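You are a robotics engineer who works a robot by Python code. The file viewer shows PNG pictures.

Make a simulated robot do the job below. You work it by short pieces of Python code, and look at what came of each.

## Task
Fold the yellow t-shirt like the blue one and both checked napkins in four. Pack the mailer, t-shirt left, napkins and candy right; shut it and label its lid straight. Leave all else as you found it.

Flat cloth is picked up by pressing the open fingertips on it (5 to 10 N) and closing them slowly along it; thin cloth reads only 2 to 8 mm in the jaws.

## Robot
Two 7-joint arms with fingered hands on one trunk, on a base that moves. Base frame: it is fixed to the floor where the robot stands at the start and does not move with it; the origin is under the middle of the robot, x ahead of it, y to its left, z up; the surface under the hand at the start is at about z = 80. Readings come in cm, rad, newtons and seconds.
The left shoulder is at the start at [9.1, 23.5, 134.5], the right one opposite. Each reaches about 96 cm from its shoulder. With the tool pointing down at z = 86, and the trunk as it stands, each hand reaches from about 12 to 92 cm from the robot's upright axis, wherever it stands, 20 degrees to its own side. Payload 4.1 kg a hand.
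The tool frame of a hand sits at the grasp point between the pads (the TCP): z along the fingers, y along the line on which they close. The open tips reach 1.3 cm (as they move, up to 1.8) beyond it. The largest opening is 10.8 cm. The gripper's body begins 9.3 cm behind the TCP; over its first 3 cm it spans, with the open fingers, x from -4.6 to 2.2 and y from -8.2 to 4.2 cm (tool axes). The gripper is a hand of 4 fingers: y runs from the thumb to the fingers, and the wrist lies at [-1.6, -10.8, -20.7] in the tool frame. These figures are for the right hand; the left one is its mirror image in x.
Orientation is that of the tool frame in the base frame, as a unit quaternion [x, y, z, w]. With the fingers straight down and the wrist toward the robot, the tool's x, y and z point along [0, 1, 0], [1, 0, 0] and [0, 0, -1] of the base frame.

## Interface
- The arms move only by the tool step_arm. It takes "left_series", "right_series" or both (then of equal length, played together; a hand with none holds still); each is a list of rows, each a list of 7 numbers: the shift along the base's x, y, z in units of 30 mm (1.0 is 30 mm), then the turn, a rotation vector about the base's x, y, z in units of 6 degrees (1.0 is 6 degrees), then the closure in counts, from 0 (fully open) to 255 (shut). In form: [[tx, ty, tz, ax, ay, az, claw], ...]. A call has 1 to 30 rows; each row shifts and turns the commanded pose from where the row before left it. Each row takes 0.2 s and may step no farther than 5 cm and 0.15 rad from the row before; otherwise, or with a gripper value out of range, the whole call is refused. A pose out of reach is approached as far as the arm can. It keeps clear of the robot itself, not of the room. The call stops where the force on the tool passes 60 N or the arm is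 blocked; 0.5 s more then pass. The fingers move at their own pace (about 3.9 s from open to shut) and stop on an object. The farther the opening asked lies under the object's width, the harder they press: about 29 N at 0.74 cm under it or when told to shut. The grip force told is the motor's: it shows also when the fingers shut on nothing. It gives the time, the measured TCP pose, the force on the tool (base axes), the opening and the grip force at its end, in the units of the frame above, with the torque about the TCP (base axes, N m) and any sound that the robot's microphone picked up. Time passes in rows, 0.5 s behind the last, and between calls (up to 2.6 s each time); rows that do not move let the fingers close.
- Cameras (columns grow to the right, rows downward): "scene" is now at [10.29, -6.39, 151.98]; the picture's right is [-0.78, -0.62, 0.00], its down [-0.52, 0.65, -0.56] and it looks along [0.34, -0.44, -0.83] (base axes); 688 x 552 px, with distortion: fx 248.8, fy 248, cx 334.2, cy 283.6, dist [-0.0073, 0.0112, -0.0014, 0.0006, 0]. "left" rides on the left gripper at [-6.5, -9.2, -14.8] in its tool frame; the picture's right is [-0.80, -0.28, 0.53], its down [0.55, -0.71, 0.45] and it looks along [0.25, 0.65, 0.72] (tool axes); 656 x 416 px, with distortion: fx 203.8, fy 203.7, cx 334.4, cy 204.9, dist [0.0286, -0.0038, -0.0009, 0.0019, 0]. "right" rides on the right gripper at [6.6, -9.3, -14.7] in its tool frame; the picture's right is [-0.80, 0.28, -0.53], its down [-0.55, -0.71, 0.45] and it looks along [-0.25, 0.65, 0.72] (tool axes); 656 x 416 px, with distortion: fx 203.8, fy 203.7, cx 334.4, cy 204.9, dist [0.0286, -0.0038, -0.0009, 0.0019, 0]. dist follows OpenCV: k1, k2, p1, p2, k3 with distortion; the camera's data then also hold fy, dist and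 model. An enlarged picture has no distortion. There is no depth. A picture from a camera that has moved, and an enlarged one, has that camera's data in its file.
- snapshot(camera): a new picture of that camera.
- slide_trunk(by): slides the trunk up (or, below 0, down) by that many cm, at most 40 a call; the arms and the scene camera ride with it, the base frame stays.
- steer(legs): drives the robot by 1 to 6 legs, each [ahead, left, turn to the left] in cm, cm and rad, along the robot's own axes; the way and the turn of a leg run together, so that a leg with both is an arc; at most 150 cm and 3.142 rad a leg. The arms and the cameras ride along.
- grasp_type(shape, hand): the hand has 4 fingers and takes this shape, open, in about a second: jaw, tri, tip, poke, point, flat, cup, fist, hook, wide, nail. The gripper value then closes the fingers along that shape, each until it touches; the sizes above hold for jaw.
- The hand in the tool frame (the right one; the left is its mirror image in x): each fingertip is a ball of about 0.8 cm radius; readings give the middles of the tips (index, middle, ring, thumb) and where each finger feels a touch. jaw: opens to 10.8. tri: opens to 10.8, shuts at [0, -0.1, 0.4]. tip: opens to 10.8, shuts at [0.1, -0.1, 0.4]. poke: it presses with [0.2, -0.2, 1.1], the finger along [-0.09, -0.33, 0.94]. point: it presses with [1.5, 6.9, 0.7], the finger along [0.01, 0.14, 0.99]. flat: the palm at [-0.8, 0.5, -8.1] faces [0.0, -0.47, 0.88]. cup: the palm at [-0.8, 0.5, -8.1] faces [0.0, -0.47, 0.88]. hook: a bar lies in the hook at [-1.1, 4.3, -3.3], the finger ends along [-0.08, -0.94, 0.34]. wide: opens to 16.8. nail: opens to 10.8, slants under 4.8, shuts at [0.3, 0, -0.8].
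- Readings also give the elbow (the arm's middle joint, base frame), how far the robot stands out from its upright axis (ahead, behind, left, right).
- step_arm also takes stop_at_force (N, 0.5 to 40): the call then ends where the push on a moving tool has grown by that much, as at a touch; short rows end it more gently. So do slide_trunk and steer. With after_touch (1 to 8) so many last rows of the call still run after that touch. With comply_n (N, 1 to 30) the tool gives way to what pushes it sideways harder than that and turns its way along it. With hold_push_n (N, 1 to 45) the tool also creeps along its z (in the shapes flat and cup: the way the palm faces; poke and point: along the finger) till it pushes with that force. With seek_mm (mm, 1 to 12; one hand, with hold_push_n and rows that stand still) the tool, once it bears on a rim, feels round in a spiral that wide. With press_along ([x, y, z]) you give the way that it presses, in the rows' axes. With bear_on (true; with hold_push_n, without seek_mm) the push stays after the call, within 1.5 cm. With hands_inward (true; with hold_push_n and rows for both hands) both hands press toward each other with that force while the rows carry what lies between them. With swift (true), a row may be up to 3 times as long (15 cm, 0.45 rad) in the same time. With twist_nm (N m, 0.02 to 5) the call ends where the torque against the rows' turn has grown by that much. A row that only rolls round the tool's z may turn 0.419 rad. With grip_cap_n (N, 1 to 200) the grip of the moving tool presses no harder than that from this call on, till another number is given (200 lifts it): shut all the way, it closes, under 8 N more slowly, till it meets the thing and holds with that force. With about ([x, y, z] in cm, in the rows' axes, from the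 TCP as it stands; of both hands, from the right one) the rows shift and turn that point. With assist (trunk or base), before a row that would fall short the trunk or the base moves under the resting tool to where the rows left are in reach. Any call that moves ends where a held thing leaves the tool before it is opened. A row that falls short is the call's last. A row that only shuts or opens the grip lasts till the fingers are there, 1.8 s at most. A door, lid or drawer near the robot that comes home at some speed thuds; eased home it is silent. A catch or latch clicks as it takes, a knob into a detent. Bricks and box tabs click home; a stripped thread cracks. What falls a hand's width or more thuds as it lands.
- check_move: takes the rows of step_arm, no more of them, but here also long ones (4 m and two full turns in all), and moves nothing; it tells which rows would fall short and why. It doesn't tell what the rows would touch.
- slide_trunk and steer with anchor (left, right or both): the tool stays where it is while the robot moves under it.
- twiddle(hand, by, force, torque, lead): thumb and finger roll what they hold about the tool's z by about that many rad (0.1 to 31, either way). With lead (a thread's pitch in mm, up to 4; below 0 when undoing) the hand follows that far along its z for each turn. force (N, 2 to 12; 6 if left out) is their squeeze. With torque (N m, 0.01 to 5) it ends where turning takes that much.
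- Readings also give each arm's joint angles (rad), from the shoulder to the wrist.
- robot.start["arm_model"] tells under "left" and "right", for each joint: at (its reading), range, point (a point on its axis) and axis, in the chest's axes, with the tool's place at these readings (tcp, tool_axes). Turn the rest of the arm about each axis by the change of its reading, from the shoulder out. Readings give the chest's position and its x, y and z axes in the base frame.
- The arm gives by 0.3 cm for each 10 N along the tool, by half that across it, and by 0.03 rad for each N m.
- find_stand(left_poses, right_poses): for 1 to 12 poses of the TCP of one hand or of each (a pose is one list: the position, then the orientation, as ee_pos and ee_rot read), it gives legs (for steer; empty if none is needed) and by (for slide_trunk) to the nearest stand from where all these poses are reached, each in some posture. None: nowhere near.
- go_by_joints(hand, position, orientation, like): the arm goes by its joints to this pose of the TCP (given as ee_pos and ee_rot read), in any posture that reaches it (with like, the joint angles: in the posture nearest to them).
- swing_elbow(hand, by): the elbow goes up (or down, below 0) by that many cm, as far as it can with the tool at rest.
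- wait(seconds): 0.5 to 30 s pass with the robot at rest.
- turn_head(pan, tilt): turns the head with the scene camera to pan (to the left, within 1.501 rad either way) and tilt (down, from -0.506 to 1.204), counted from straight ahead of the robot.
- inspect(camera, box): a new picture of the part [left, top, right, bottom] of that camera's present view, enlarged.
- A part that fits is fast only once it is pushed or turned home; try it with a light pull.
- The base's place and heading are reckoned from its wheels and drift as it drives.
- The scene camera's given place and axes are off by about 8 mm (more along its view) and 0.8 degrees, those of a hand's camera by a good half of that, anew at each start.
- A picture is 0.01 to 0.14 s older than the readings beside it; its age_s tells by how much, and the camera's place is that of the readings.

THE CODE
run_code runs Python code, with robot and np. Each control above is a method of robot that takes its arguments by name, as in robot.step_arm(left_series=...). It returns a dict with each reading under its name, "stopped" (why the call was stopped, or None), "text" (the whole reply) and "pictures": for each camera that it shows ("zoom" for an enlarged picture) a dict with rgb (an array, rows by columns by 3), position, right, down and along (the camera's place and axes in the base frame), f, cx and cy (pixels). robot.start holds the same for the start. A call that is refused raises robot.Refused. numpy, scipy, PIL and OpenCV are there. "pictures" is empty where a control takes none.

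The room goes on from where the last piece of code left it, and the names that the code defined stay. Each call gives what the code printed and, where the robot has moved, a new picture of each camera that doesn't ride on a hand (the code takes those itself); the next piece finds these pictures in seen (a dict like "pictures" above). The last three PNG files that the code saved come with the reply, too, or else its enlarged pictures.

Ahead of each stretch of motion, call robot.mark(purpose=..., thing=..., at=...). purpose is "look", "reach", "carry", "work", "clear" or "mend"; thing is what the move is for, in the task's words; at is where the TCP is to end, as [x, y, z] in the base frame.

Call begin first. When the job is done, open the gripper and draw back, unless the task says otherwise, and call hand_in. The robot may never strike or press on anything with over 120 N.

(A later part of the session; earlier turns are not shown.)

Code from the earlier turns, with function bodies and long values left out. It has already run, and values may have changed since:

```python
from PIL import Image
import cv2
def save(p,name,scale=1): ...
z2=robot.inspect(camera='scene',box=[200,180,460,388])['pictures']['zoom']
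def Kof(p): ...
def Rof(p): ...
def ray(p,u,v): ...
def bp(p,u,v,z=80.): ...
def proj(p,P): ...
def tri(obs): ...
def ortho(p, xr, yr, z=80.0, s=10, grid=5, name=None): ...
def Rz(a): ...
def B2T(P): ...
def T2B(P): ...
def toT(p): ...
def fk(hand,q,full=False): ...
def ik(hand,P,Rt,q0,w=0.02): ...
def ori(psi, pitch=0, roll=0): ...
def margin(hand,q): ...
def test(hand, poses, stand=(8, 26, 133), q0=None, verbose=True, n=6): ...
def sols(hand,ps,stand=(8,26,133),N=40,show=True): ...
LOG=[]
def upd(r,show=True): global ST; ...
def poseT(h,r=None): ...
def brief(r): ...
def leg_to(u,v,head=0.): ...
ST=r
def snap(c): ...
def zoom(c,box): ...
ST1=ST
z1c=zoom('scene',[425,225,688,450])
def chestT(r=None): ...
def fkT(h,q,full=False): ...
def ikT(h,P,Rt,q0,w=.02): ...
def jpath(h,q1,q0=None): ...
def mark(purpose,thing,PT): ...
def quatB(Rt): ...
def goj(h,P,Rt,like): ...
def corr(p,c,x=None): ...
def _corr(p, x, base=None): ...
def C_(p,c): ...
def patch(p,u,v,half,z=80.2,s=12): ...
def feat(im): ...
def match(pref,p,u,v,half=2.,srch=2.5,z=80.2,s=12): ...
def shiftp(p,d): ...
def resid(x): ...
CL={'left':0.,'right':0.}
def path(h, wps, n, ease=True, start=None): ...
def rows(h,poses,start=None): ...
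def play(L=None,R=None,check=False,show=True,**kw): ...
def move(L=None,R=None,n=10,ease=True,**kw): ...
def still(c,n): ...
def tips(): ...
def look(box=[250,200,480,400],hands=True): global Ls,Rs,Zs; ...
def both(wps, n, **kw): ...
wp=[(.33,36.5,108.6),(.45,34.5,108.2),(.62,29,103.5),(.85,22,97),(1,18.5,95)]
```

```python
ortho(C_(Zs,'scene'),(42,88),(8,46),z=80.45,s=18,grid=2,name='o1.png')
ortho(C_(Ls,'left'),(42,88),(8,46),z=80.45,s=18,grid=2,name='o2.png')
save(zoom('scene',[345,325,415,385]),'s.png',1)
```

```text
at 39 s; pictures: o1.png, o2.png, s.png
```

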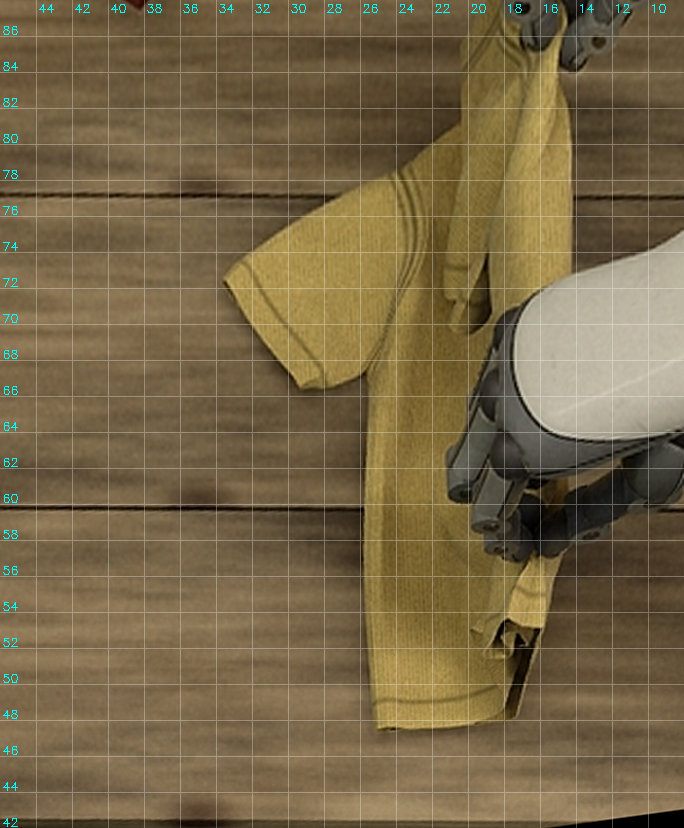

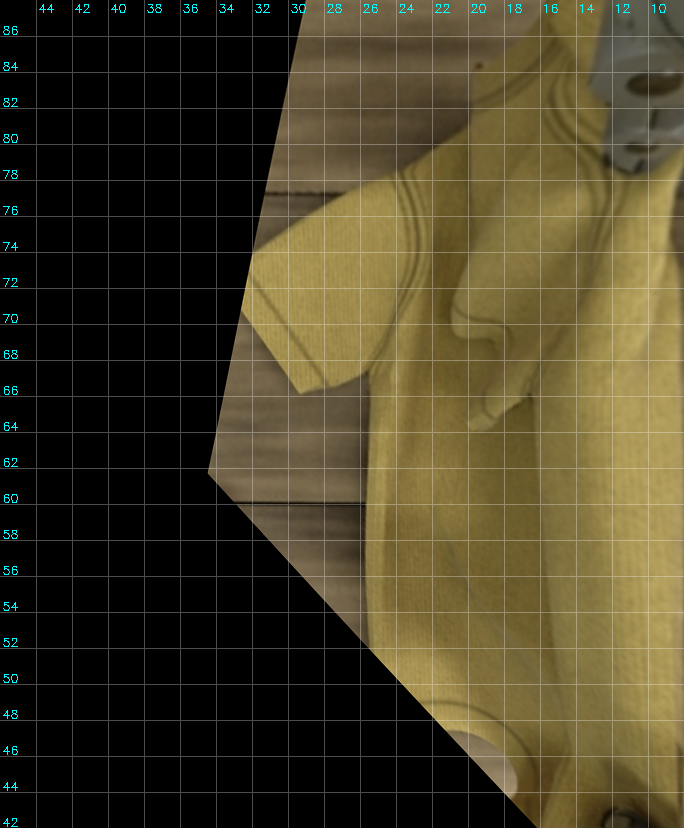

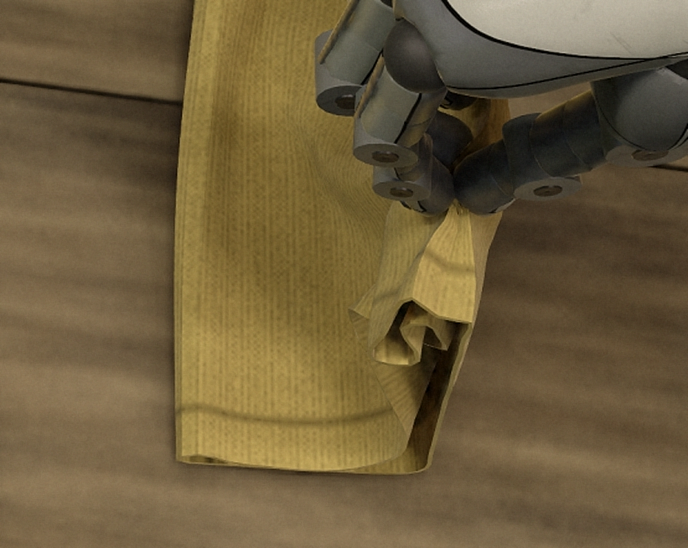

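```python
wp=[(.3,22.8,92.0,6),(.6,27.3,87.2,15),(.85,30.8,84.2,23),(1,32.4,83.2,25)]
both(wp,20,check=True)
mark('work','yellow t-shirt',[74.1,32.4,83.2])
both(wp,20)
look([280,240,440,400])
```

```text
every row is in reach
left fingertips at the last pose, as now bent (base frame): [[79.6, 2.6, 83.3], [81.4, 2.1, 83.4], [83.2, 2.0, 83.5], [80.8, 3.7, 83.0]]
right fingertips at the last pose, as now bent (base frame): [[59.6, 12.7, 82.4], [60.8, 11.9, 82.7], [62.3, 11.2, 83.1], [59.4, 11.7, 83.4]]
t 44.3 stopped: None | robot [19.64, 24.23, -0.383] chest z 133.07
  left T [74.11 32.44 83.2 ] y [-0.   -0.91  0.42] z [ 0.   -0.42 -0.91] F [-0.74 -1.14  1.4 ] open 0.31 grip 28.6 
      q [ 0.8   0.45 -1.14  0.75 -0.71  0.96  1.24] elbow [ 47.  64. 110.]
  right T [51.35 32.49 83.28] y [ 0.01  0.91 -0.42] z [ 0.   -0.42 -0.91] F [ 0.59 -0.41 -1.6 ] open 0.49 grip 29.2 
      q [ 1.2   0.42 -1.81  1.94  0.92 -0.97  0.39] elbow [ 54.   0. 121.]
  * left joints allow a turn about the tool's z of: [0.524, -4.189]
  * right joints allow a turn about the tool's z of: [1.571, -3.316]
at 44 s; pictures: scene, l.png, r.png, s.png
```

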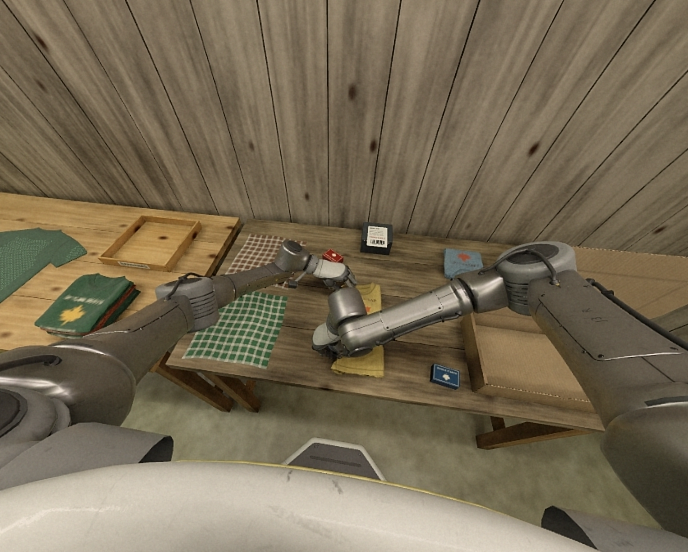

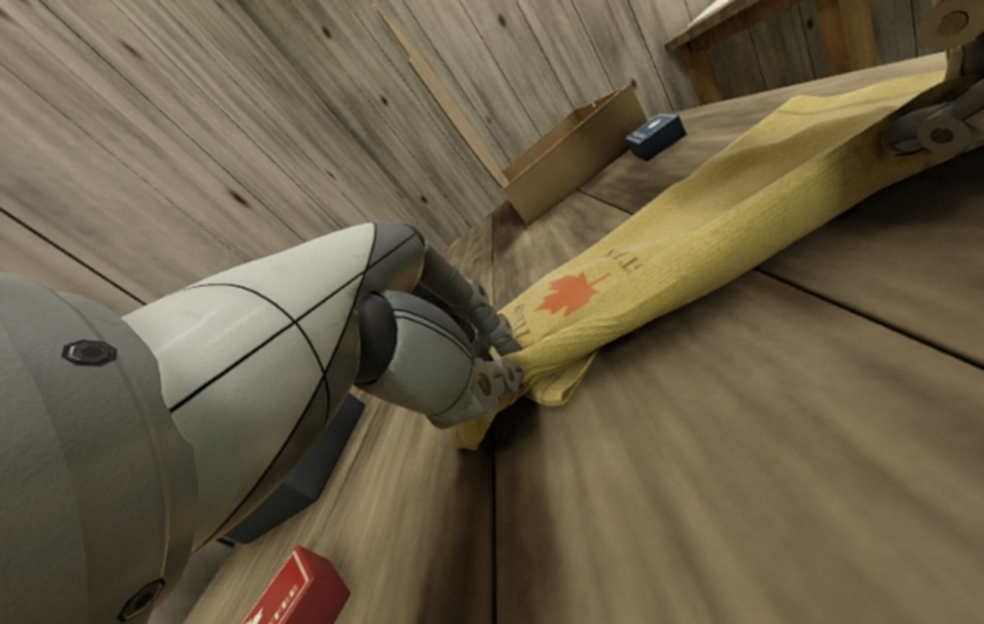

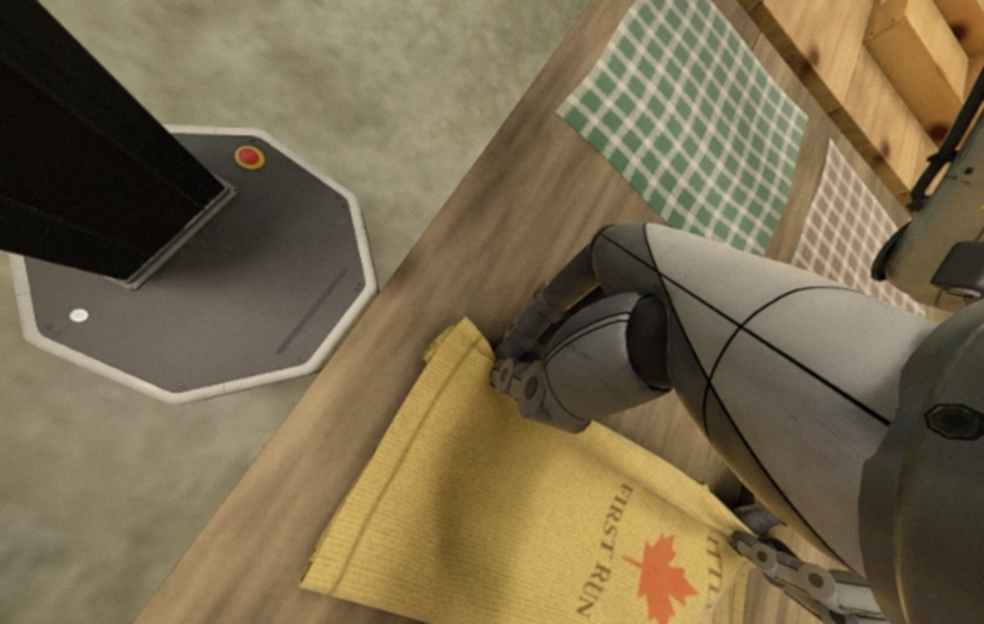

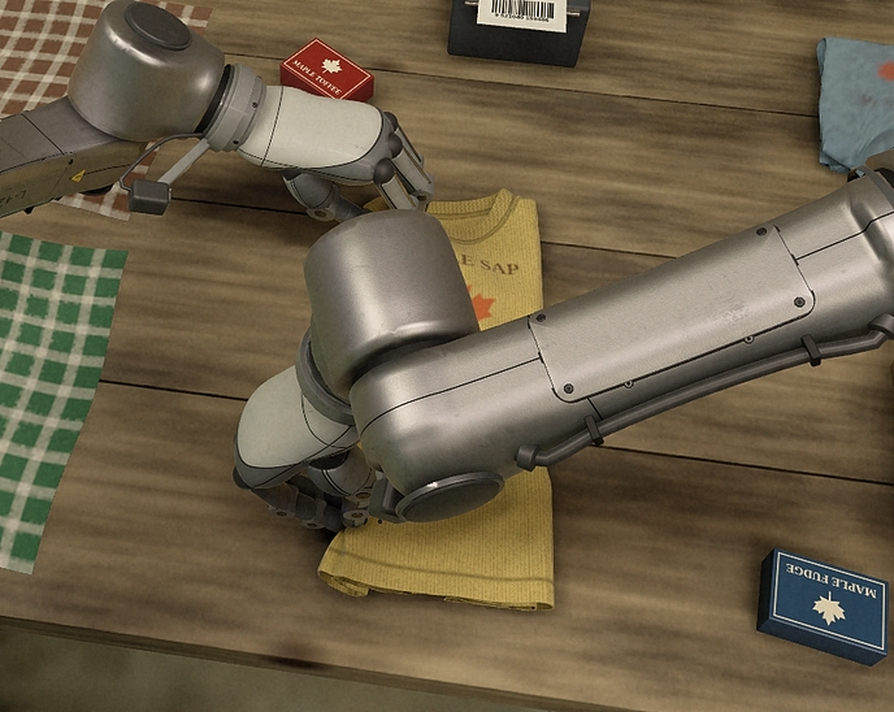

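```python
ortho(C_(Zs,'scene'),(42,88),(10,42),z=81.0,s=18,grid=2,name='o1.png')
ortho(C_(Rs,'right'),(42,88),(10,42),z=81.0,s=18,grid=2,name='o2.png')
save(zoom('left',[290,160,450,310]),'l.png',1.3)
```

```text
at 44 s; pictures: o1.png, o2.png, l.png
```

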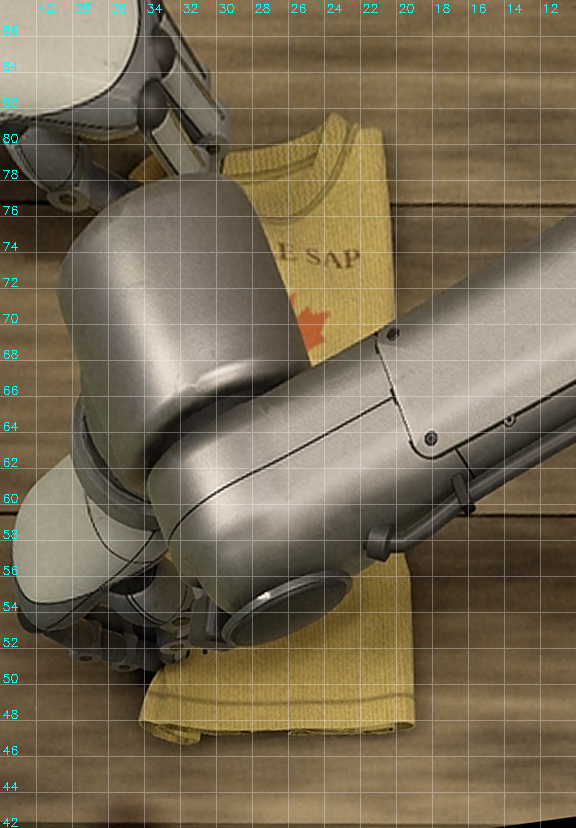

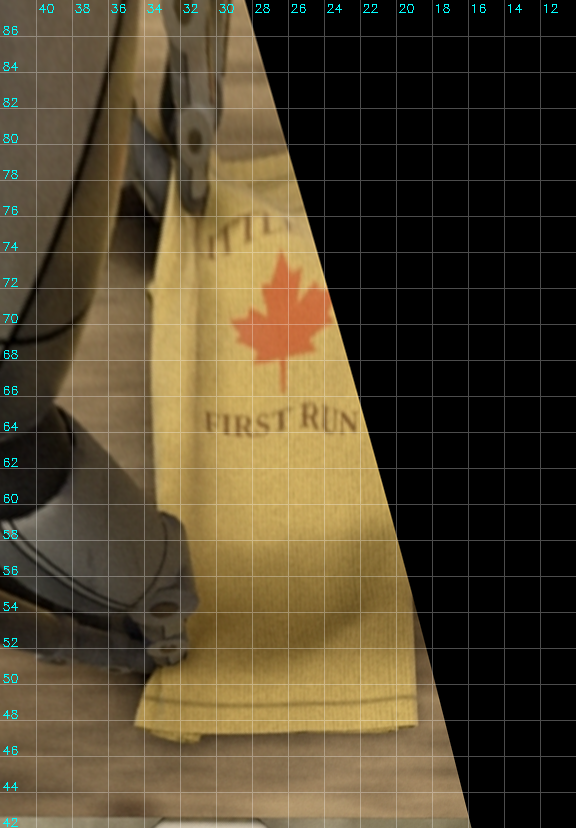

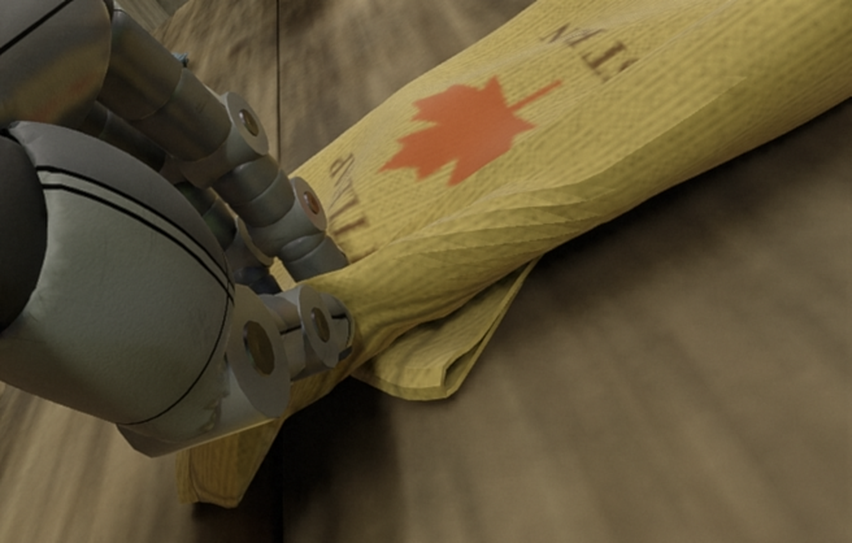

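```python
def chk(Lw,Rw,quiet=False):
    a={}
    if Lw: a['left_series']=rows('left',[(np.array(P,float),Rm,CL['left']) for P,Rm in Lw])
    if Rw: a['right_series']=rows('right',[(np.array(P,float),Rm,CL['right']) for P,Rm in Rw])
    t=robot.check_move(**a)['text']
    t=' | '.join(l for l in t.split('\n') if 'fingertips at' not in l)
    if not quiet: print('   ',t)
    return t
for sep,yaw,roll in [(9,25,0),(9,15,10),(9,20,12),(9,25,12),(9,30,10),(10,20,10),(10,10,15),(9,0,25),(9,0,30),(9,35,0),(9,45,0)]:
    print(sep,yaw,roll)
    RL=ori(-yaw,0,-roll);RR=ori(yaw,0,roll)
    chk([([72,42,92],ori(-70)),([64,42,92],RL),([64,27+sep/2,92],RL),([64,27+sep/2,82],RL)],[([52,15,92],ori(70)),([64,12,92],RR),([64,27-sep/2,92],RR),([64,27-sep/2,82],RR)])
```

```text
9 25 0
    every row is in reach
9 15 10
    every row is in reach
9 20 12
    every row is in reach
9 25 12
    every row is in reach
9 30 10
    every row is in reach
10 20 10
    every row is in reach
10 10 15
    every row is in reach
9 0 25
    every row is in reach
9 0 30
    every row is in reach
9 35 0
    every row is in reach
9 45 0
    every row is in reach
at 44 s; pictures: scene
```

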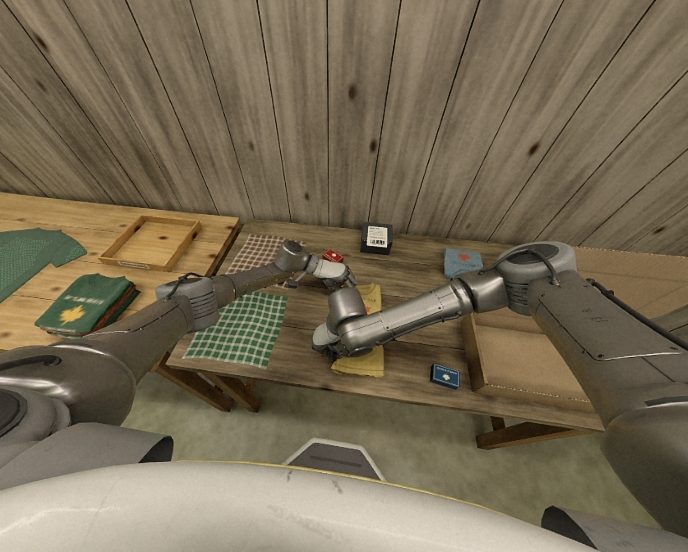

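```python
for sep,yaw,roll in [(9,0,0),(4,0,0),(0,0,0),(13,0,0),(9,10,5)]:
    print(sep,yaw,roll)
    RL=ori(-yaw,0,-roll);RR=ori(yaw,0,roll)
    chk([([72,42,92],ori(-70)),([64,42,92],RL),([64,27+sep/2,92],RL),([64,27+sep/2,82],RL)],[([52,15,92],ori(70)),([64,12,92],RR),([64,27-sep/2,92],RR),([64,27-sep/2,82],RR)])
# draw tool-frame marks on old pictures of the hands
def draw(p,pts,name,sc=1.5,col=(255,0,0),lines=()):
    im=np.array(Image.fromarray(p['rgb']).resize((int(p['rgb'].shape[1]*sc),int(p['rgb'].shape[0]*sc)),Image.LANCZOS))
    uv=(proj(p,pts)+.5)*sc-.5
    for i,(a,b) in enumerate(uv):
        if abs(a)<5000: cv2.circle(im,(int(round(a)),int(round(b))),3,col,-1);cv2.putText(im,str(i),(int(a)+4,int(b)-4),0,.45,(0,255,255),1)
    for i,j in lines:
        if abs(uv[i,0])<5000 and abs(uv[j,0])<5000: cv2.line(im,tuple(np.round(uv[i]).astype(int)),tuple(np.round(uv[j]).astype(int)),(0,255,0),1)
    Image.fromarray(im).save(name)
def toolpts(h,st,loc):
    P,Rm=poseT(h,st);loc=np.array(loc,float)*(np.array([-1,1,1]) if h=='left' else 1);return P+loc@Rm.T
loc=[[6.6,-9.3,-14.7],[8.6,-9.3,-14.7],[10.6,-9.3,-14.7],[-1.6,-10.8,-20.7],[0,0,0],[.9,6.1,.4],[-.7,-6.1,.2]]
draw(C_(z1c,'scene'),toolpts('right',ST1,loc),'a.png')
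draw(C_(z2,'scene'),toolpts('left',LOG[0],loc)*0+ (lambda st: toolpts('left',st,loc))({**robot.start}),'b.png')
draw(C_(Zs,'scene'),toolpts('left',ST,loc),'c.png')
```

```text
9 0 0
    left hand would fall short: row 3, 4 (row 3: the arm would meet the other arm; short by 0.9 cm and 0.0 rad; the last pose is in reach with the trunk moved by -20.0 cm; with assist the robot looks for a place from which the rows are in reach) | right hand would fall short: row 4 (row 4: the arm would meet the other arm; short by 9.1 cm and 0.0 rad; another posture of the arm reaches the last pose; with assist the robot looks for a place from which the rows are in reach)
4 0 0
    left hand would fall short: row 3 (row 3: the arm would meet the other arm; short by 2.3 cm and 0.0 rad; the last pose is in reach with the trunk moved by -20.0 cm; with assist the robot looks for a place from which the rows are in reach) | right hand would fall short: row 3 (row 3: the arm would meet the other arm; short by 2.3 cm and 0.0 rad; another posture of the arm reaches the last pose; with assist the robot looks for a place from which the rows are in reach)
0 0 0
    left hand would fall short: row 3 (row 3: the arm would meet the other arm; short by 3.9 cm and 0.0 rad; the last pose is in reach with the trunk moved by -20.0 cm; with assist the robot looks for a place from which the rows are in reach) | right hand would fall short: row 3 (row 3: the arm would meet the other arm; short by 3.9 cm and 0.0 rad; another posture of the arm reaches the last pose; with assist the robot looks for a place from which the rows are in reach)
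13 0 0
    every row is in reach
9 10 5
    every row is in reach
at 44 s; pictures: scene, a.png, b.png, c.png
```

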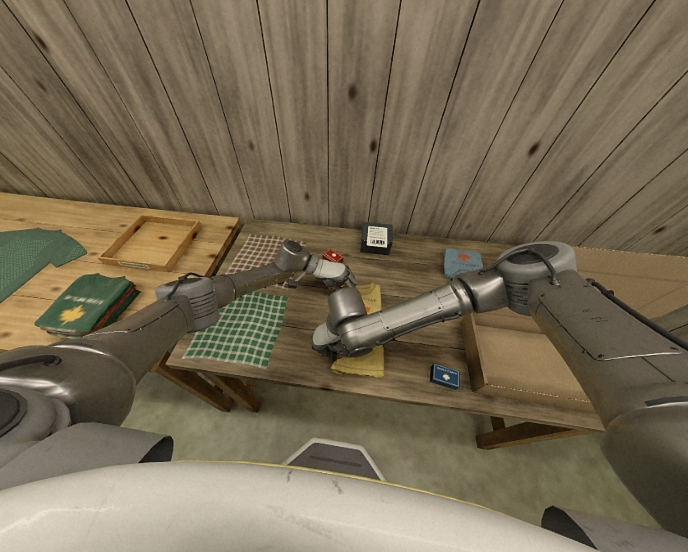

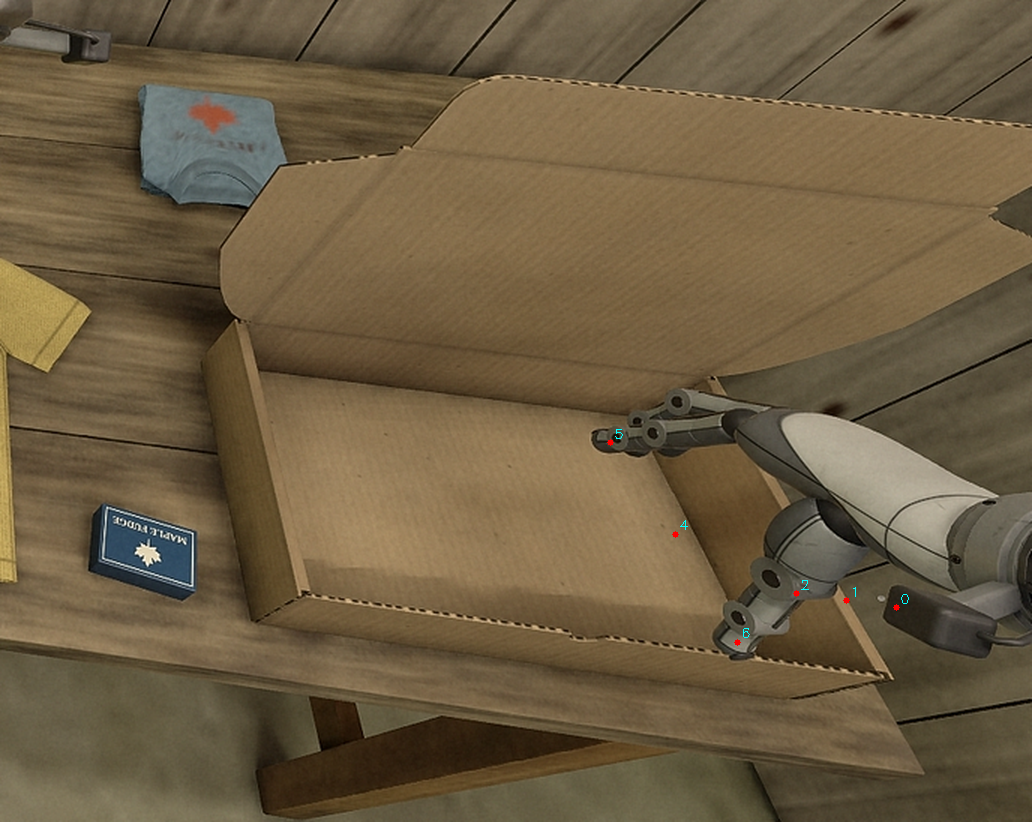

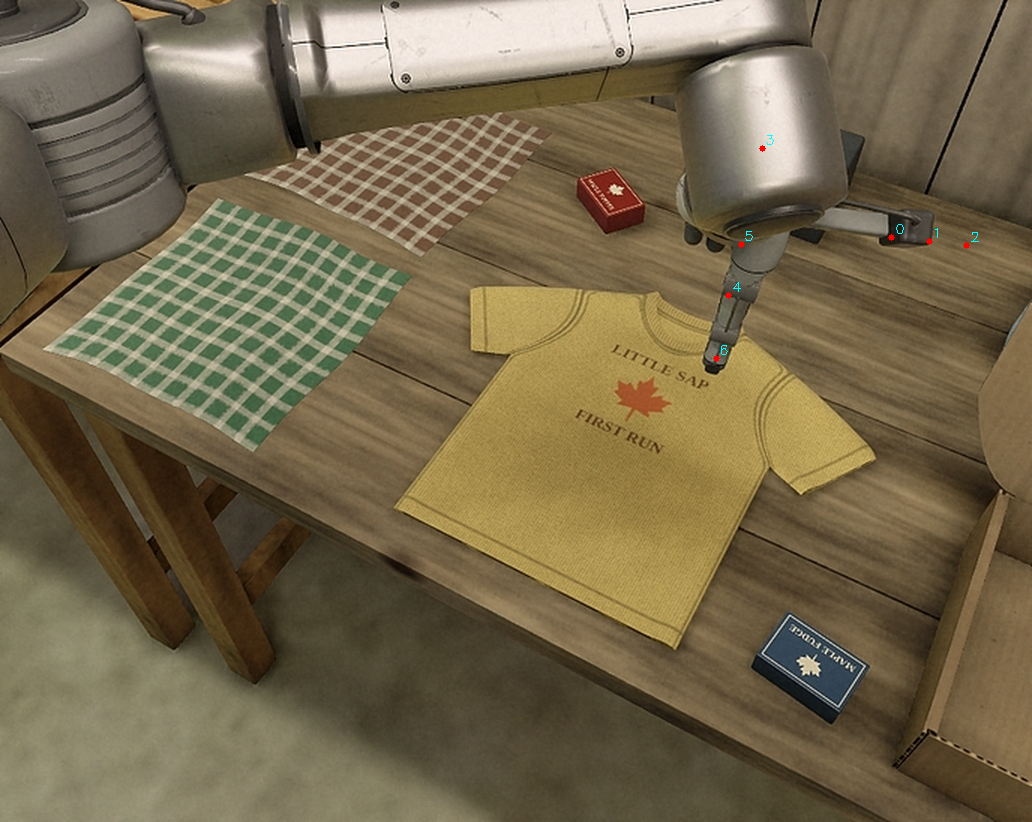

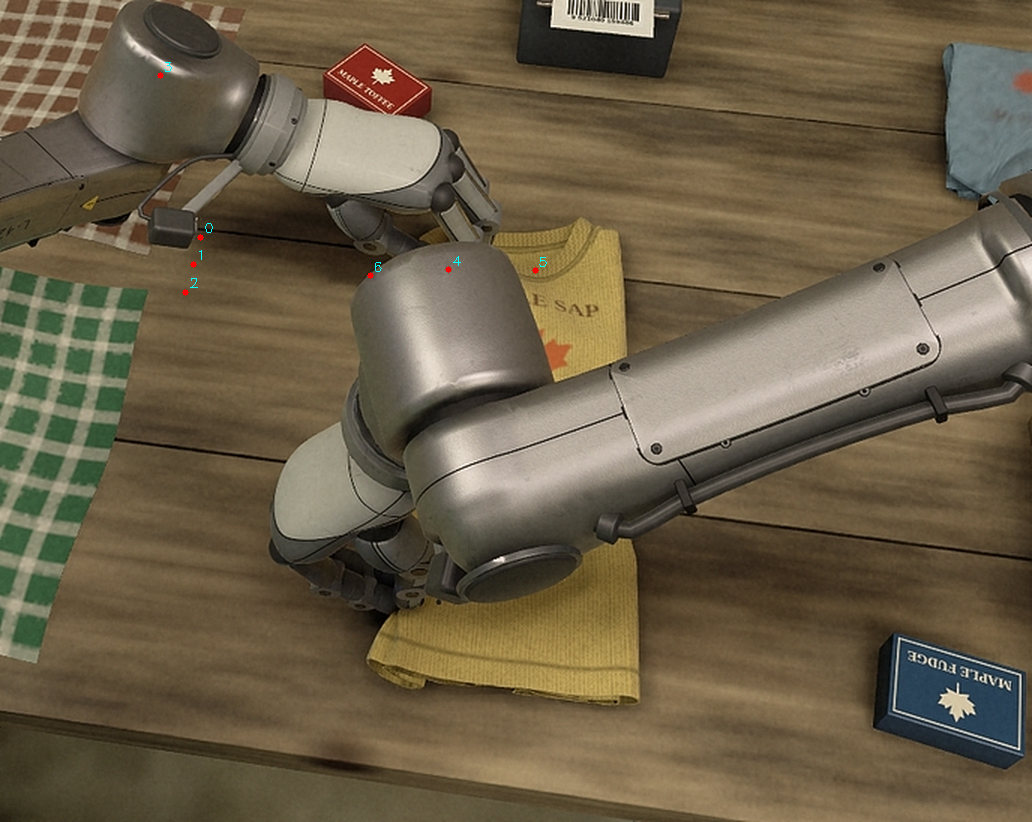

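```python
mark('clear','yellow t-shirt',[74.1,37,87])
L=path('left',[(.5,[74.1,33.9,83.6],None,190),(.75,[74.1,36,84.0],None,175),(1,[74,37.5,87.5],ori(-88,18),165)],12,ease=False)
R=path('right',[(.5,[51.4,33.9,83.6],None,190),(.75,[51.4,36,84.0],None,175),(1,[51.4,37,87.5],ori(88,-18),165)],12,ease=False)
CLs=dict(CL);CL['left']=CL['right']=165
L2_=path('left',[(.5,[71,39,94],ori(-55,5,-4),145),(1,[64.5,36,93],ori(-13,0,-8),130)],17,start=L[-1][:2])
R2_=path('right',[(.5,[53,22,95],ori(55,-5,4),145),(1,[64.5,17.5,93],ori(13,0,8),130)],17,start=R[-1][:2])
CL.update(CLs)
play(L+L2_,R+R2_,check=True)
play(L+L2_,R+R2_)
look([280,240,440,400])
```

```text
every row is in reach
left fingertips at the last pose, as now bent (base frame): [[73.7, 8.9, 92.8], [74.4, 10.6, 92.6], [75.1, 12.1, 92.7], [72.8, 10.1, 93.0]]
right fingertips at the last pose, as now bent (base frame): [[67.8, -6.8, 92.7], [67.1, -8.1, 92.6], [66.7, -9.8, 92.6], [66.4, -6.8, 93.0]]
t 51.3 stopped: None | robot [19.64, 24.23, -0.383] chest z 132.94
  left T [64.47 35.99 92.99] y [ 0.97 -0.22  0.  ] z [-0.03 -0.14 -0.99] F [-0.15 -0.17  1.6 ] open 5.15 grip 0.1 
      q [ 1.72  0.63 -2.5   2.05 -0.03 -0.77  2.71] elbow [ 56.  62. 141.]
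  right T [64.5  17.52 92.97] y [ 0.97  0.23 -0.  ] z [-0.03  0.14 -0.99] F [1.75 0.47 1.1 ] open 5.15 grip 0.1 
      q [ 0.76  0.92 -1.32  2.15  0.33 -1.08  1.41] elbow [ 41. -20. 117.]
  * left joints allow a turn about the tool's z of: [6.283, -1.571]
  * right joints allow a turn about the tool's z of: [1.745, -1.047]
at 51 s; pictures: scene, l.png, r.png, s.png
```

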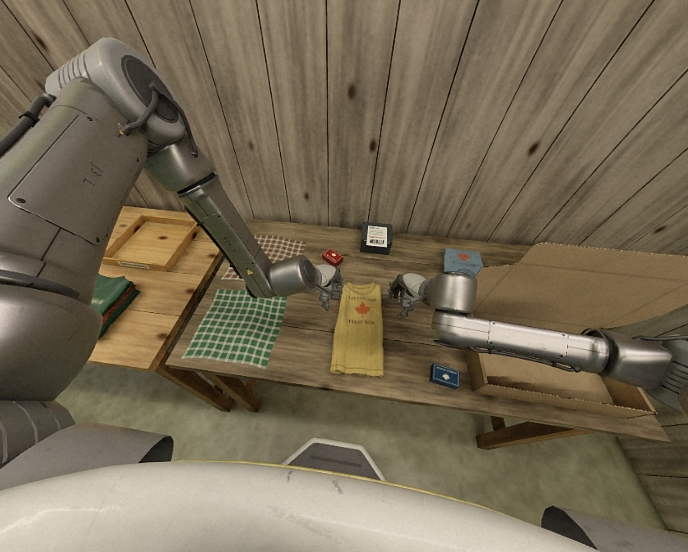

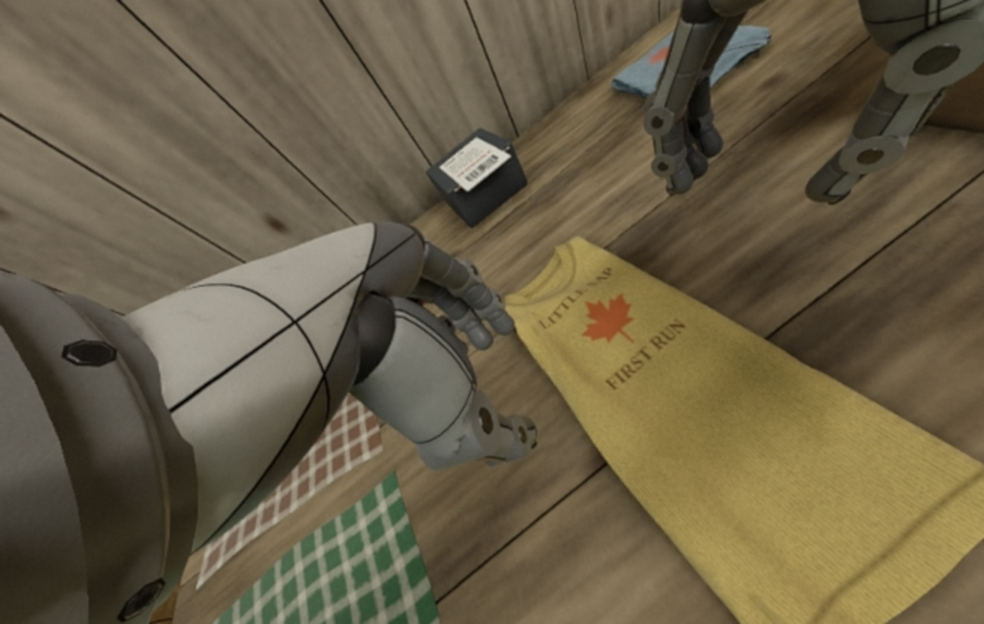

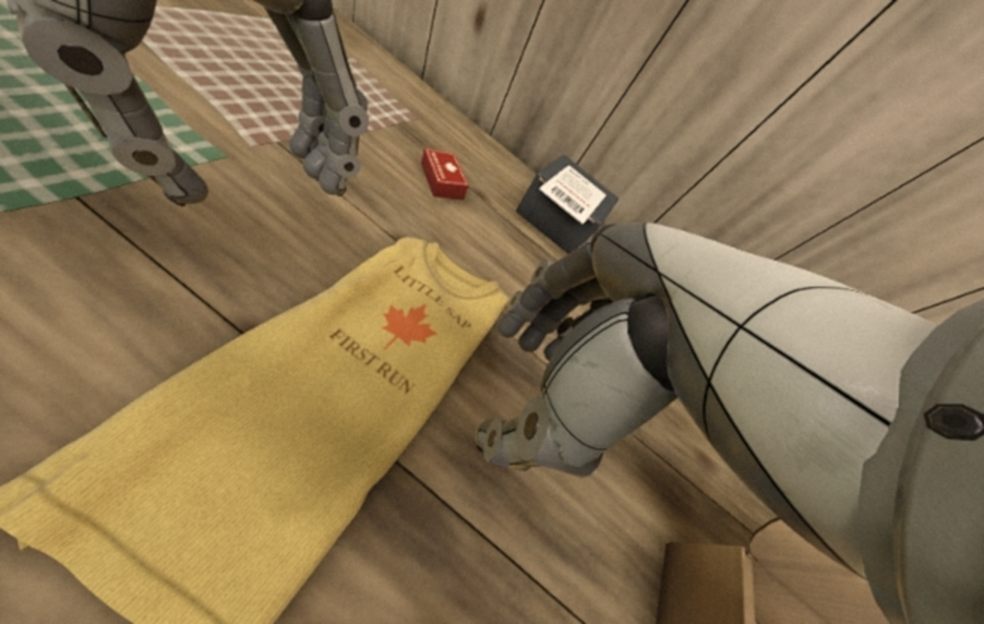

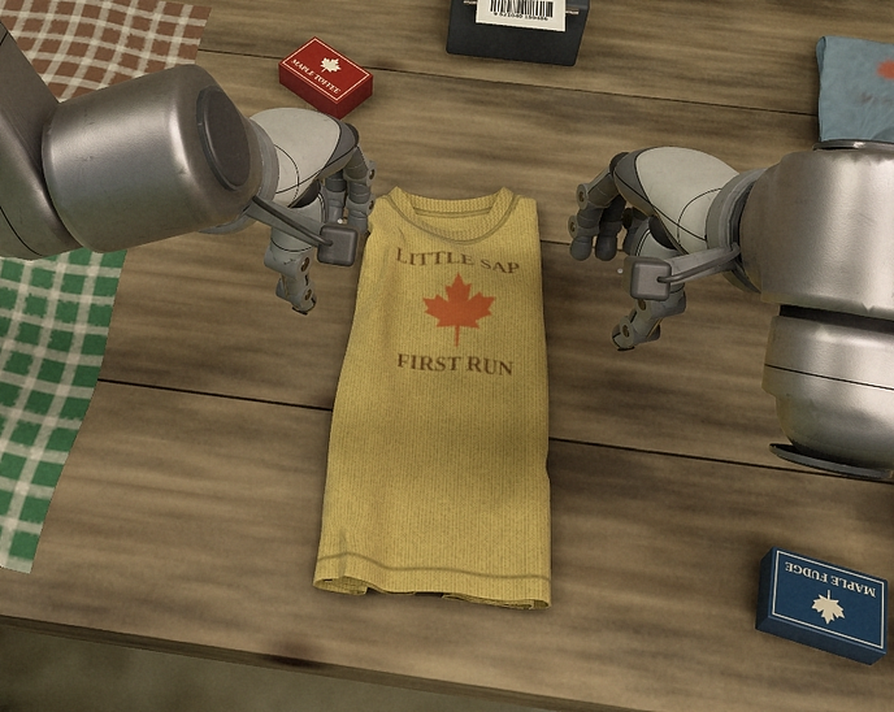

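```python
ortho(C_(Zs,'scene'),(42,88),(10,42),z=81.0,s=18,grid=2,name='o1.png')
save(zoom('scene',[325,350,392,392]),'s.png',1.2)
save(zoom('right',[0,140,350,416]),'r.png',1.3)
for nm,obs in [('leaf tip',[(C_(Zs,'scene'),459/1.3,272/1.3),(C_(Ls,'left'),587/1.5,298/1.5),(C_(Rs,'right'),424/1.5,302/1.5)]),('stem',[(C_(Zs,'scene'),457/1.3,346/1.3),(C_(Ls,'left'),634/1.5,342/1.5),(C_(Rs,'right'),391/1.5,351/1.5)])]: print(nm,tri(obs))
```

```text
leaf tip (array([70.79, 26.73, 83.71]), array([0.07, 0.07, 0.04]))
stem (array([66.21, 26.15, 80.5 ]), array([0.07, 0.18, 0.15]))
at 51 s; pictures: o1.png, s.png, r.png
```

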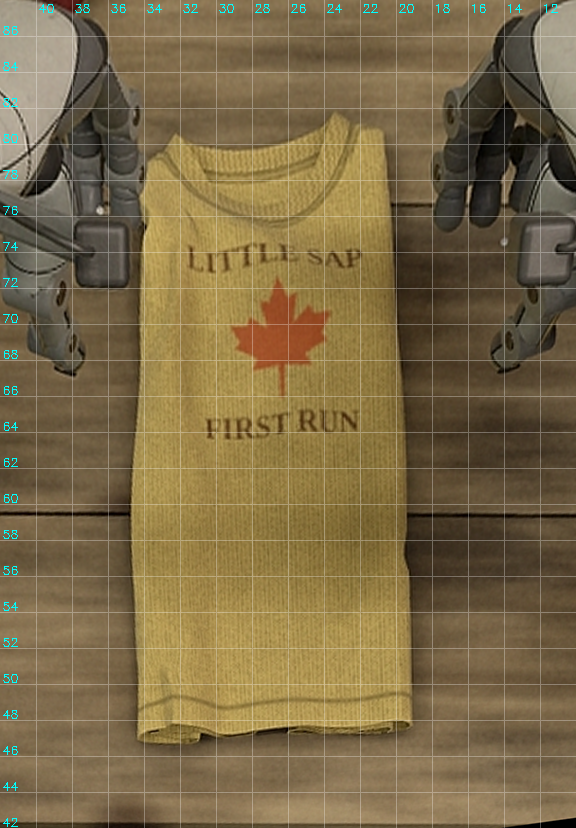

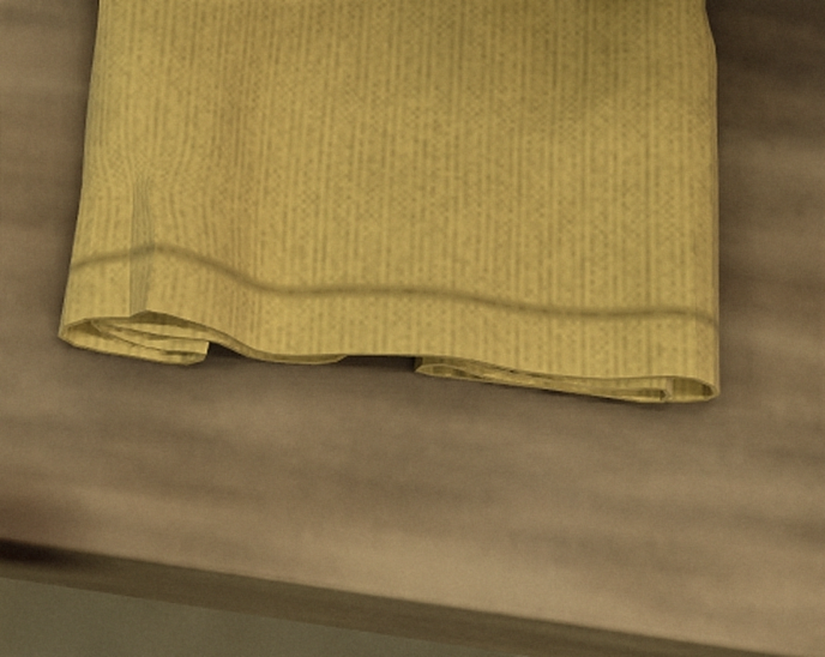

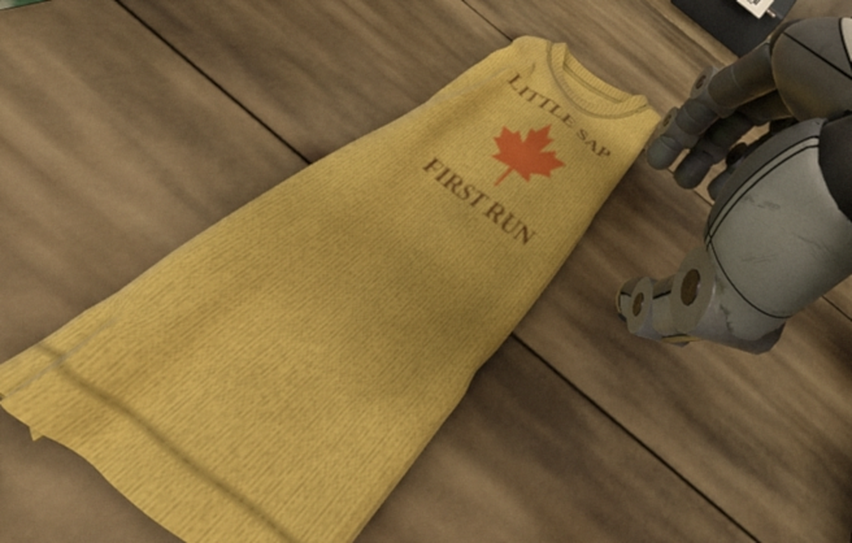

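```python
print(ST['t'],CL)
RLh=ori(-13,0,-8);RRh=ori(13,0,8)
RLt=ori(-13,25,-8);RRt=ori(13,25,8)
chk([([63.7,31.7,83.5],RLh),([63.7,31.7,81.8],RLh),([68,31.7,98],RLh),([52,31.7,84],RLt)],[([63.7,22.4,83.5],RRh),([63.7,22.4,81.8],RRh),([68,22.4,98],RRh),([52,22.4,84],RRt)])
mark('reach','yellow t-shirt',[63.7,31.7,83.6])
move(L=[(.6,[63.8,32.1,86.5],RLh,122),(1,[63.7,31.7,83.6],RLh,122)],R=[(.6,[63.8,21.9,86.5],RRh,122),(1,[63.7,22.4,83.6],RRh,122)],n=10)
look([280,240,440,400])
```

```text
51.3 {'left': 130, 'right': 130}
    every row is in reach
t 54.1 stopped: None | robot [19.64, 24.23, -0.383] chest z 133.01
  left T [63.69 31.68 83.65] y [ 0.97 -0.23 -0.  ] z [-0.03 -0.14 -0.99] F [-0.06 -0.67 -0.5 ] open 5.49 grip 0.0 
      q [ 1.33  0.58 -2.2   1.86  0.07 -0.89  2.36] elbow [ 55.  64. 127.]
  right T [63.66 22.39 83.6 ] y [ 0.97  0.22 -0.  ] z [-0.03  0.14 -0.99] F [ 0.81  0.96 -0.2 ] open 5.46 grip 0.0 
      q [ 0.66  0.72 -1.38  1.92  0.15 -1.02  1.45] elbow [ 40. -15. 110.]
  * left joints allow a turn about the tool's z of: [6.283, -1.047]
  * right joints allow a turn about the tool's z of: [0.698, -6.109]
at 54 s; pictures: scene, l.png, r.png, s.png
```

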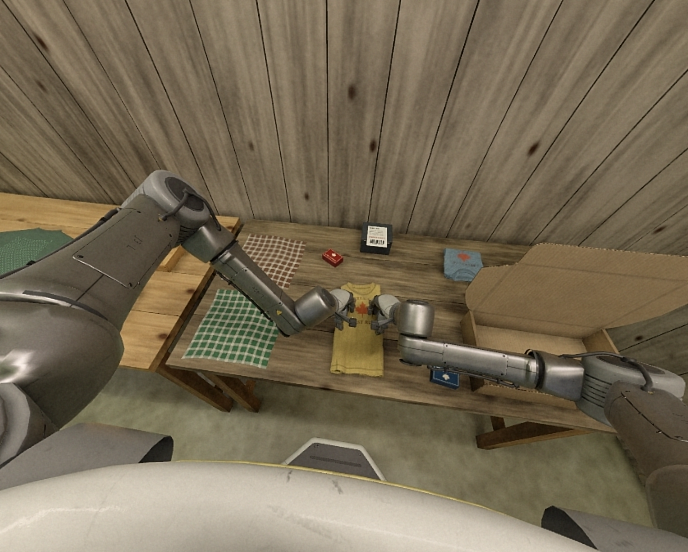

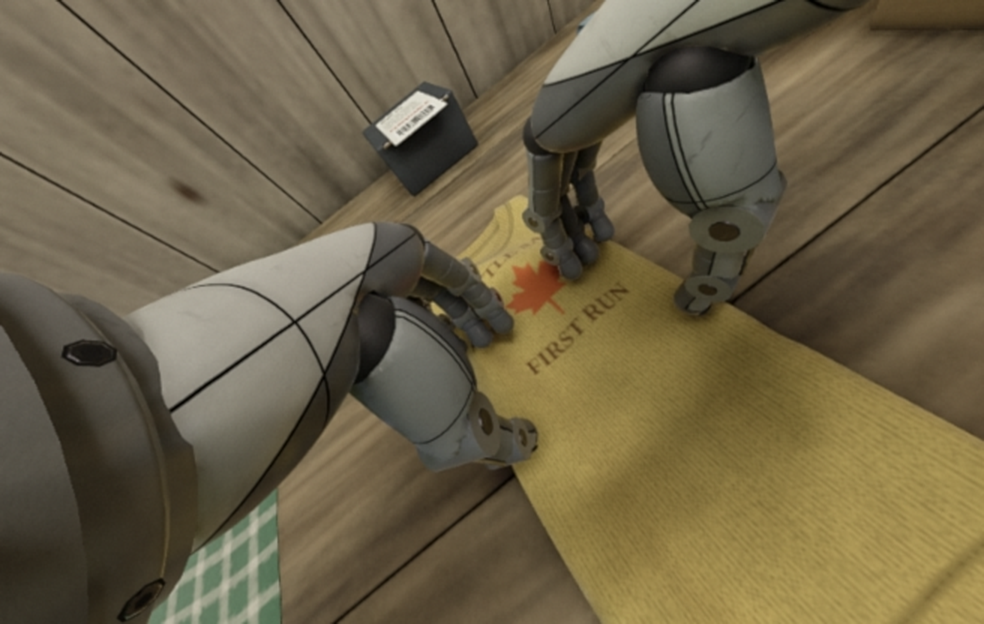

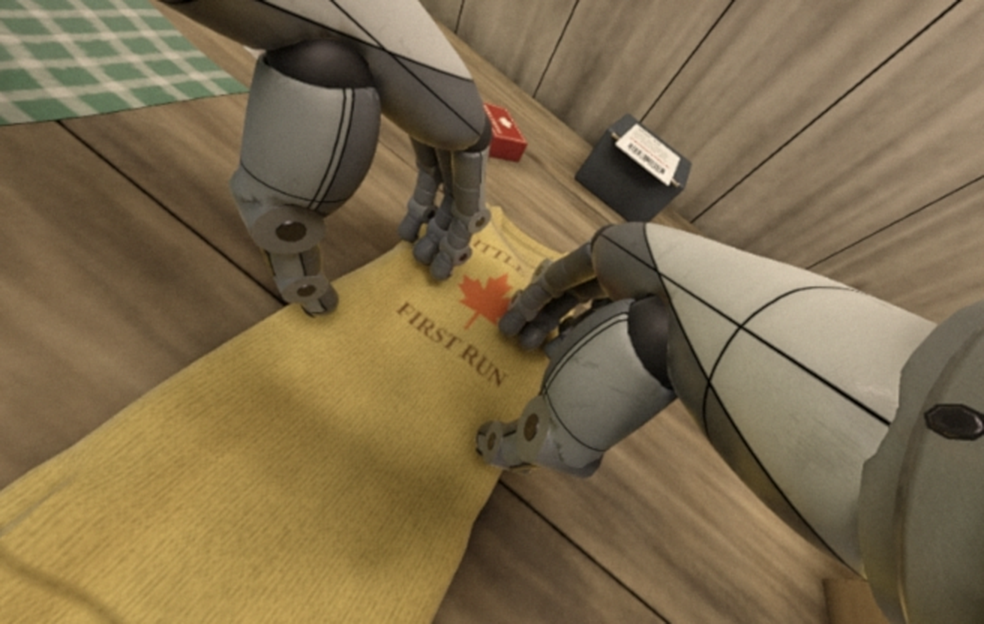

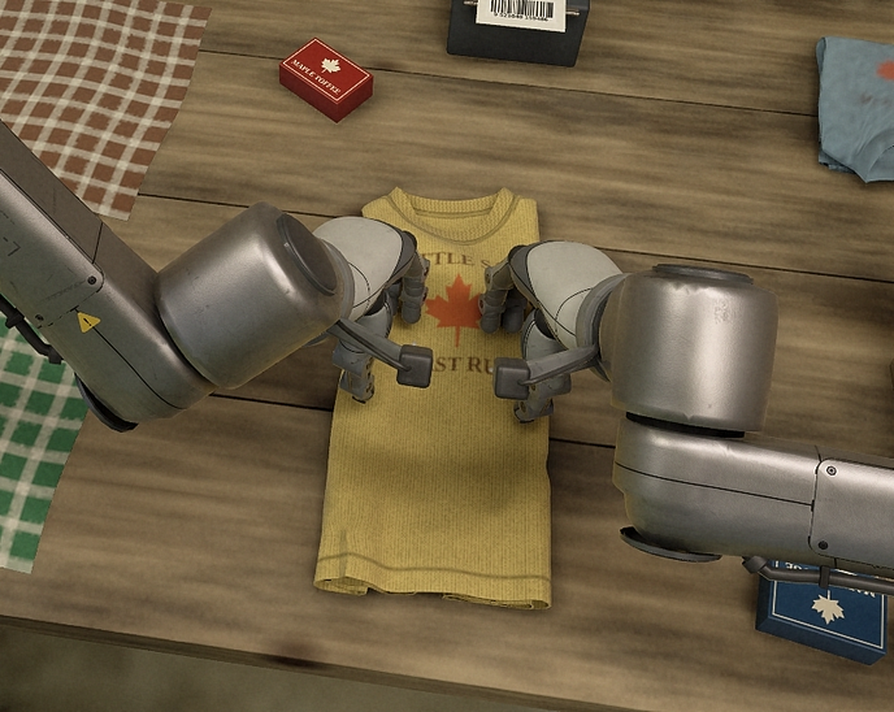

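```python
mark('work','yellow t-shirt',[63.7,31.7,81.7])
rr=still(122,9)+still((122,255),14)+still(255,2)
r=play(rr,rr,hold_push_n=7,press_along=[0,0,-1]);tips()
look([280,240,440,400])
```

```text
t 62.8 stopped: None | robot [19.64, 24.23, -0.383] chest z 133.02
  left T [63.73 31.59 81.54] y [ 0.97 -0.23  0.  ] z [-0.03 -0.14 -0.99] F [ 0.29 -2.68  7.2 ] open 0.75 grip 29.3 
      q [ 1.27  0.56 -2.18  1.8   0.04 -0.87  2.34] elbow [ 54.  64. 124.]
  right T [63.77 22.4  81.58] y [0.97 0.22 0.01] z [-0.02  0.13 -0.99] F [1.75 1.86 7.8 ] open 0.78 grip 29.3 
      q [ 0.63  0.69 -1.38  1.86  0.11 -0.98  1.44] elbow [ 39. -14. 109.]
  * left joints allow a turn about the tool's z of: [6.283, -1.047]
  * right joints allow a turn about the tool's z of: [0.698, -6.109]
left 0.75 [[-0.4, 1.31, 0.44], [1.08, 1.15, 0.25], [2.66, 0.91, 0.09], [-0.18, -0.15, -0.03]]
right 0.78 [[0.92, 1.24, 0.46], [-0.99, 1.21, 0.3], [-2.79, 0.81, 0.02], [0.15, -0.31, 0.0]]
at 63 s; pictures: scene, l.png, r.png, s.png
```

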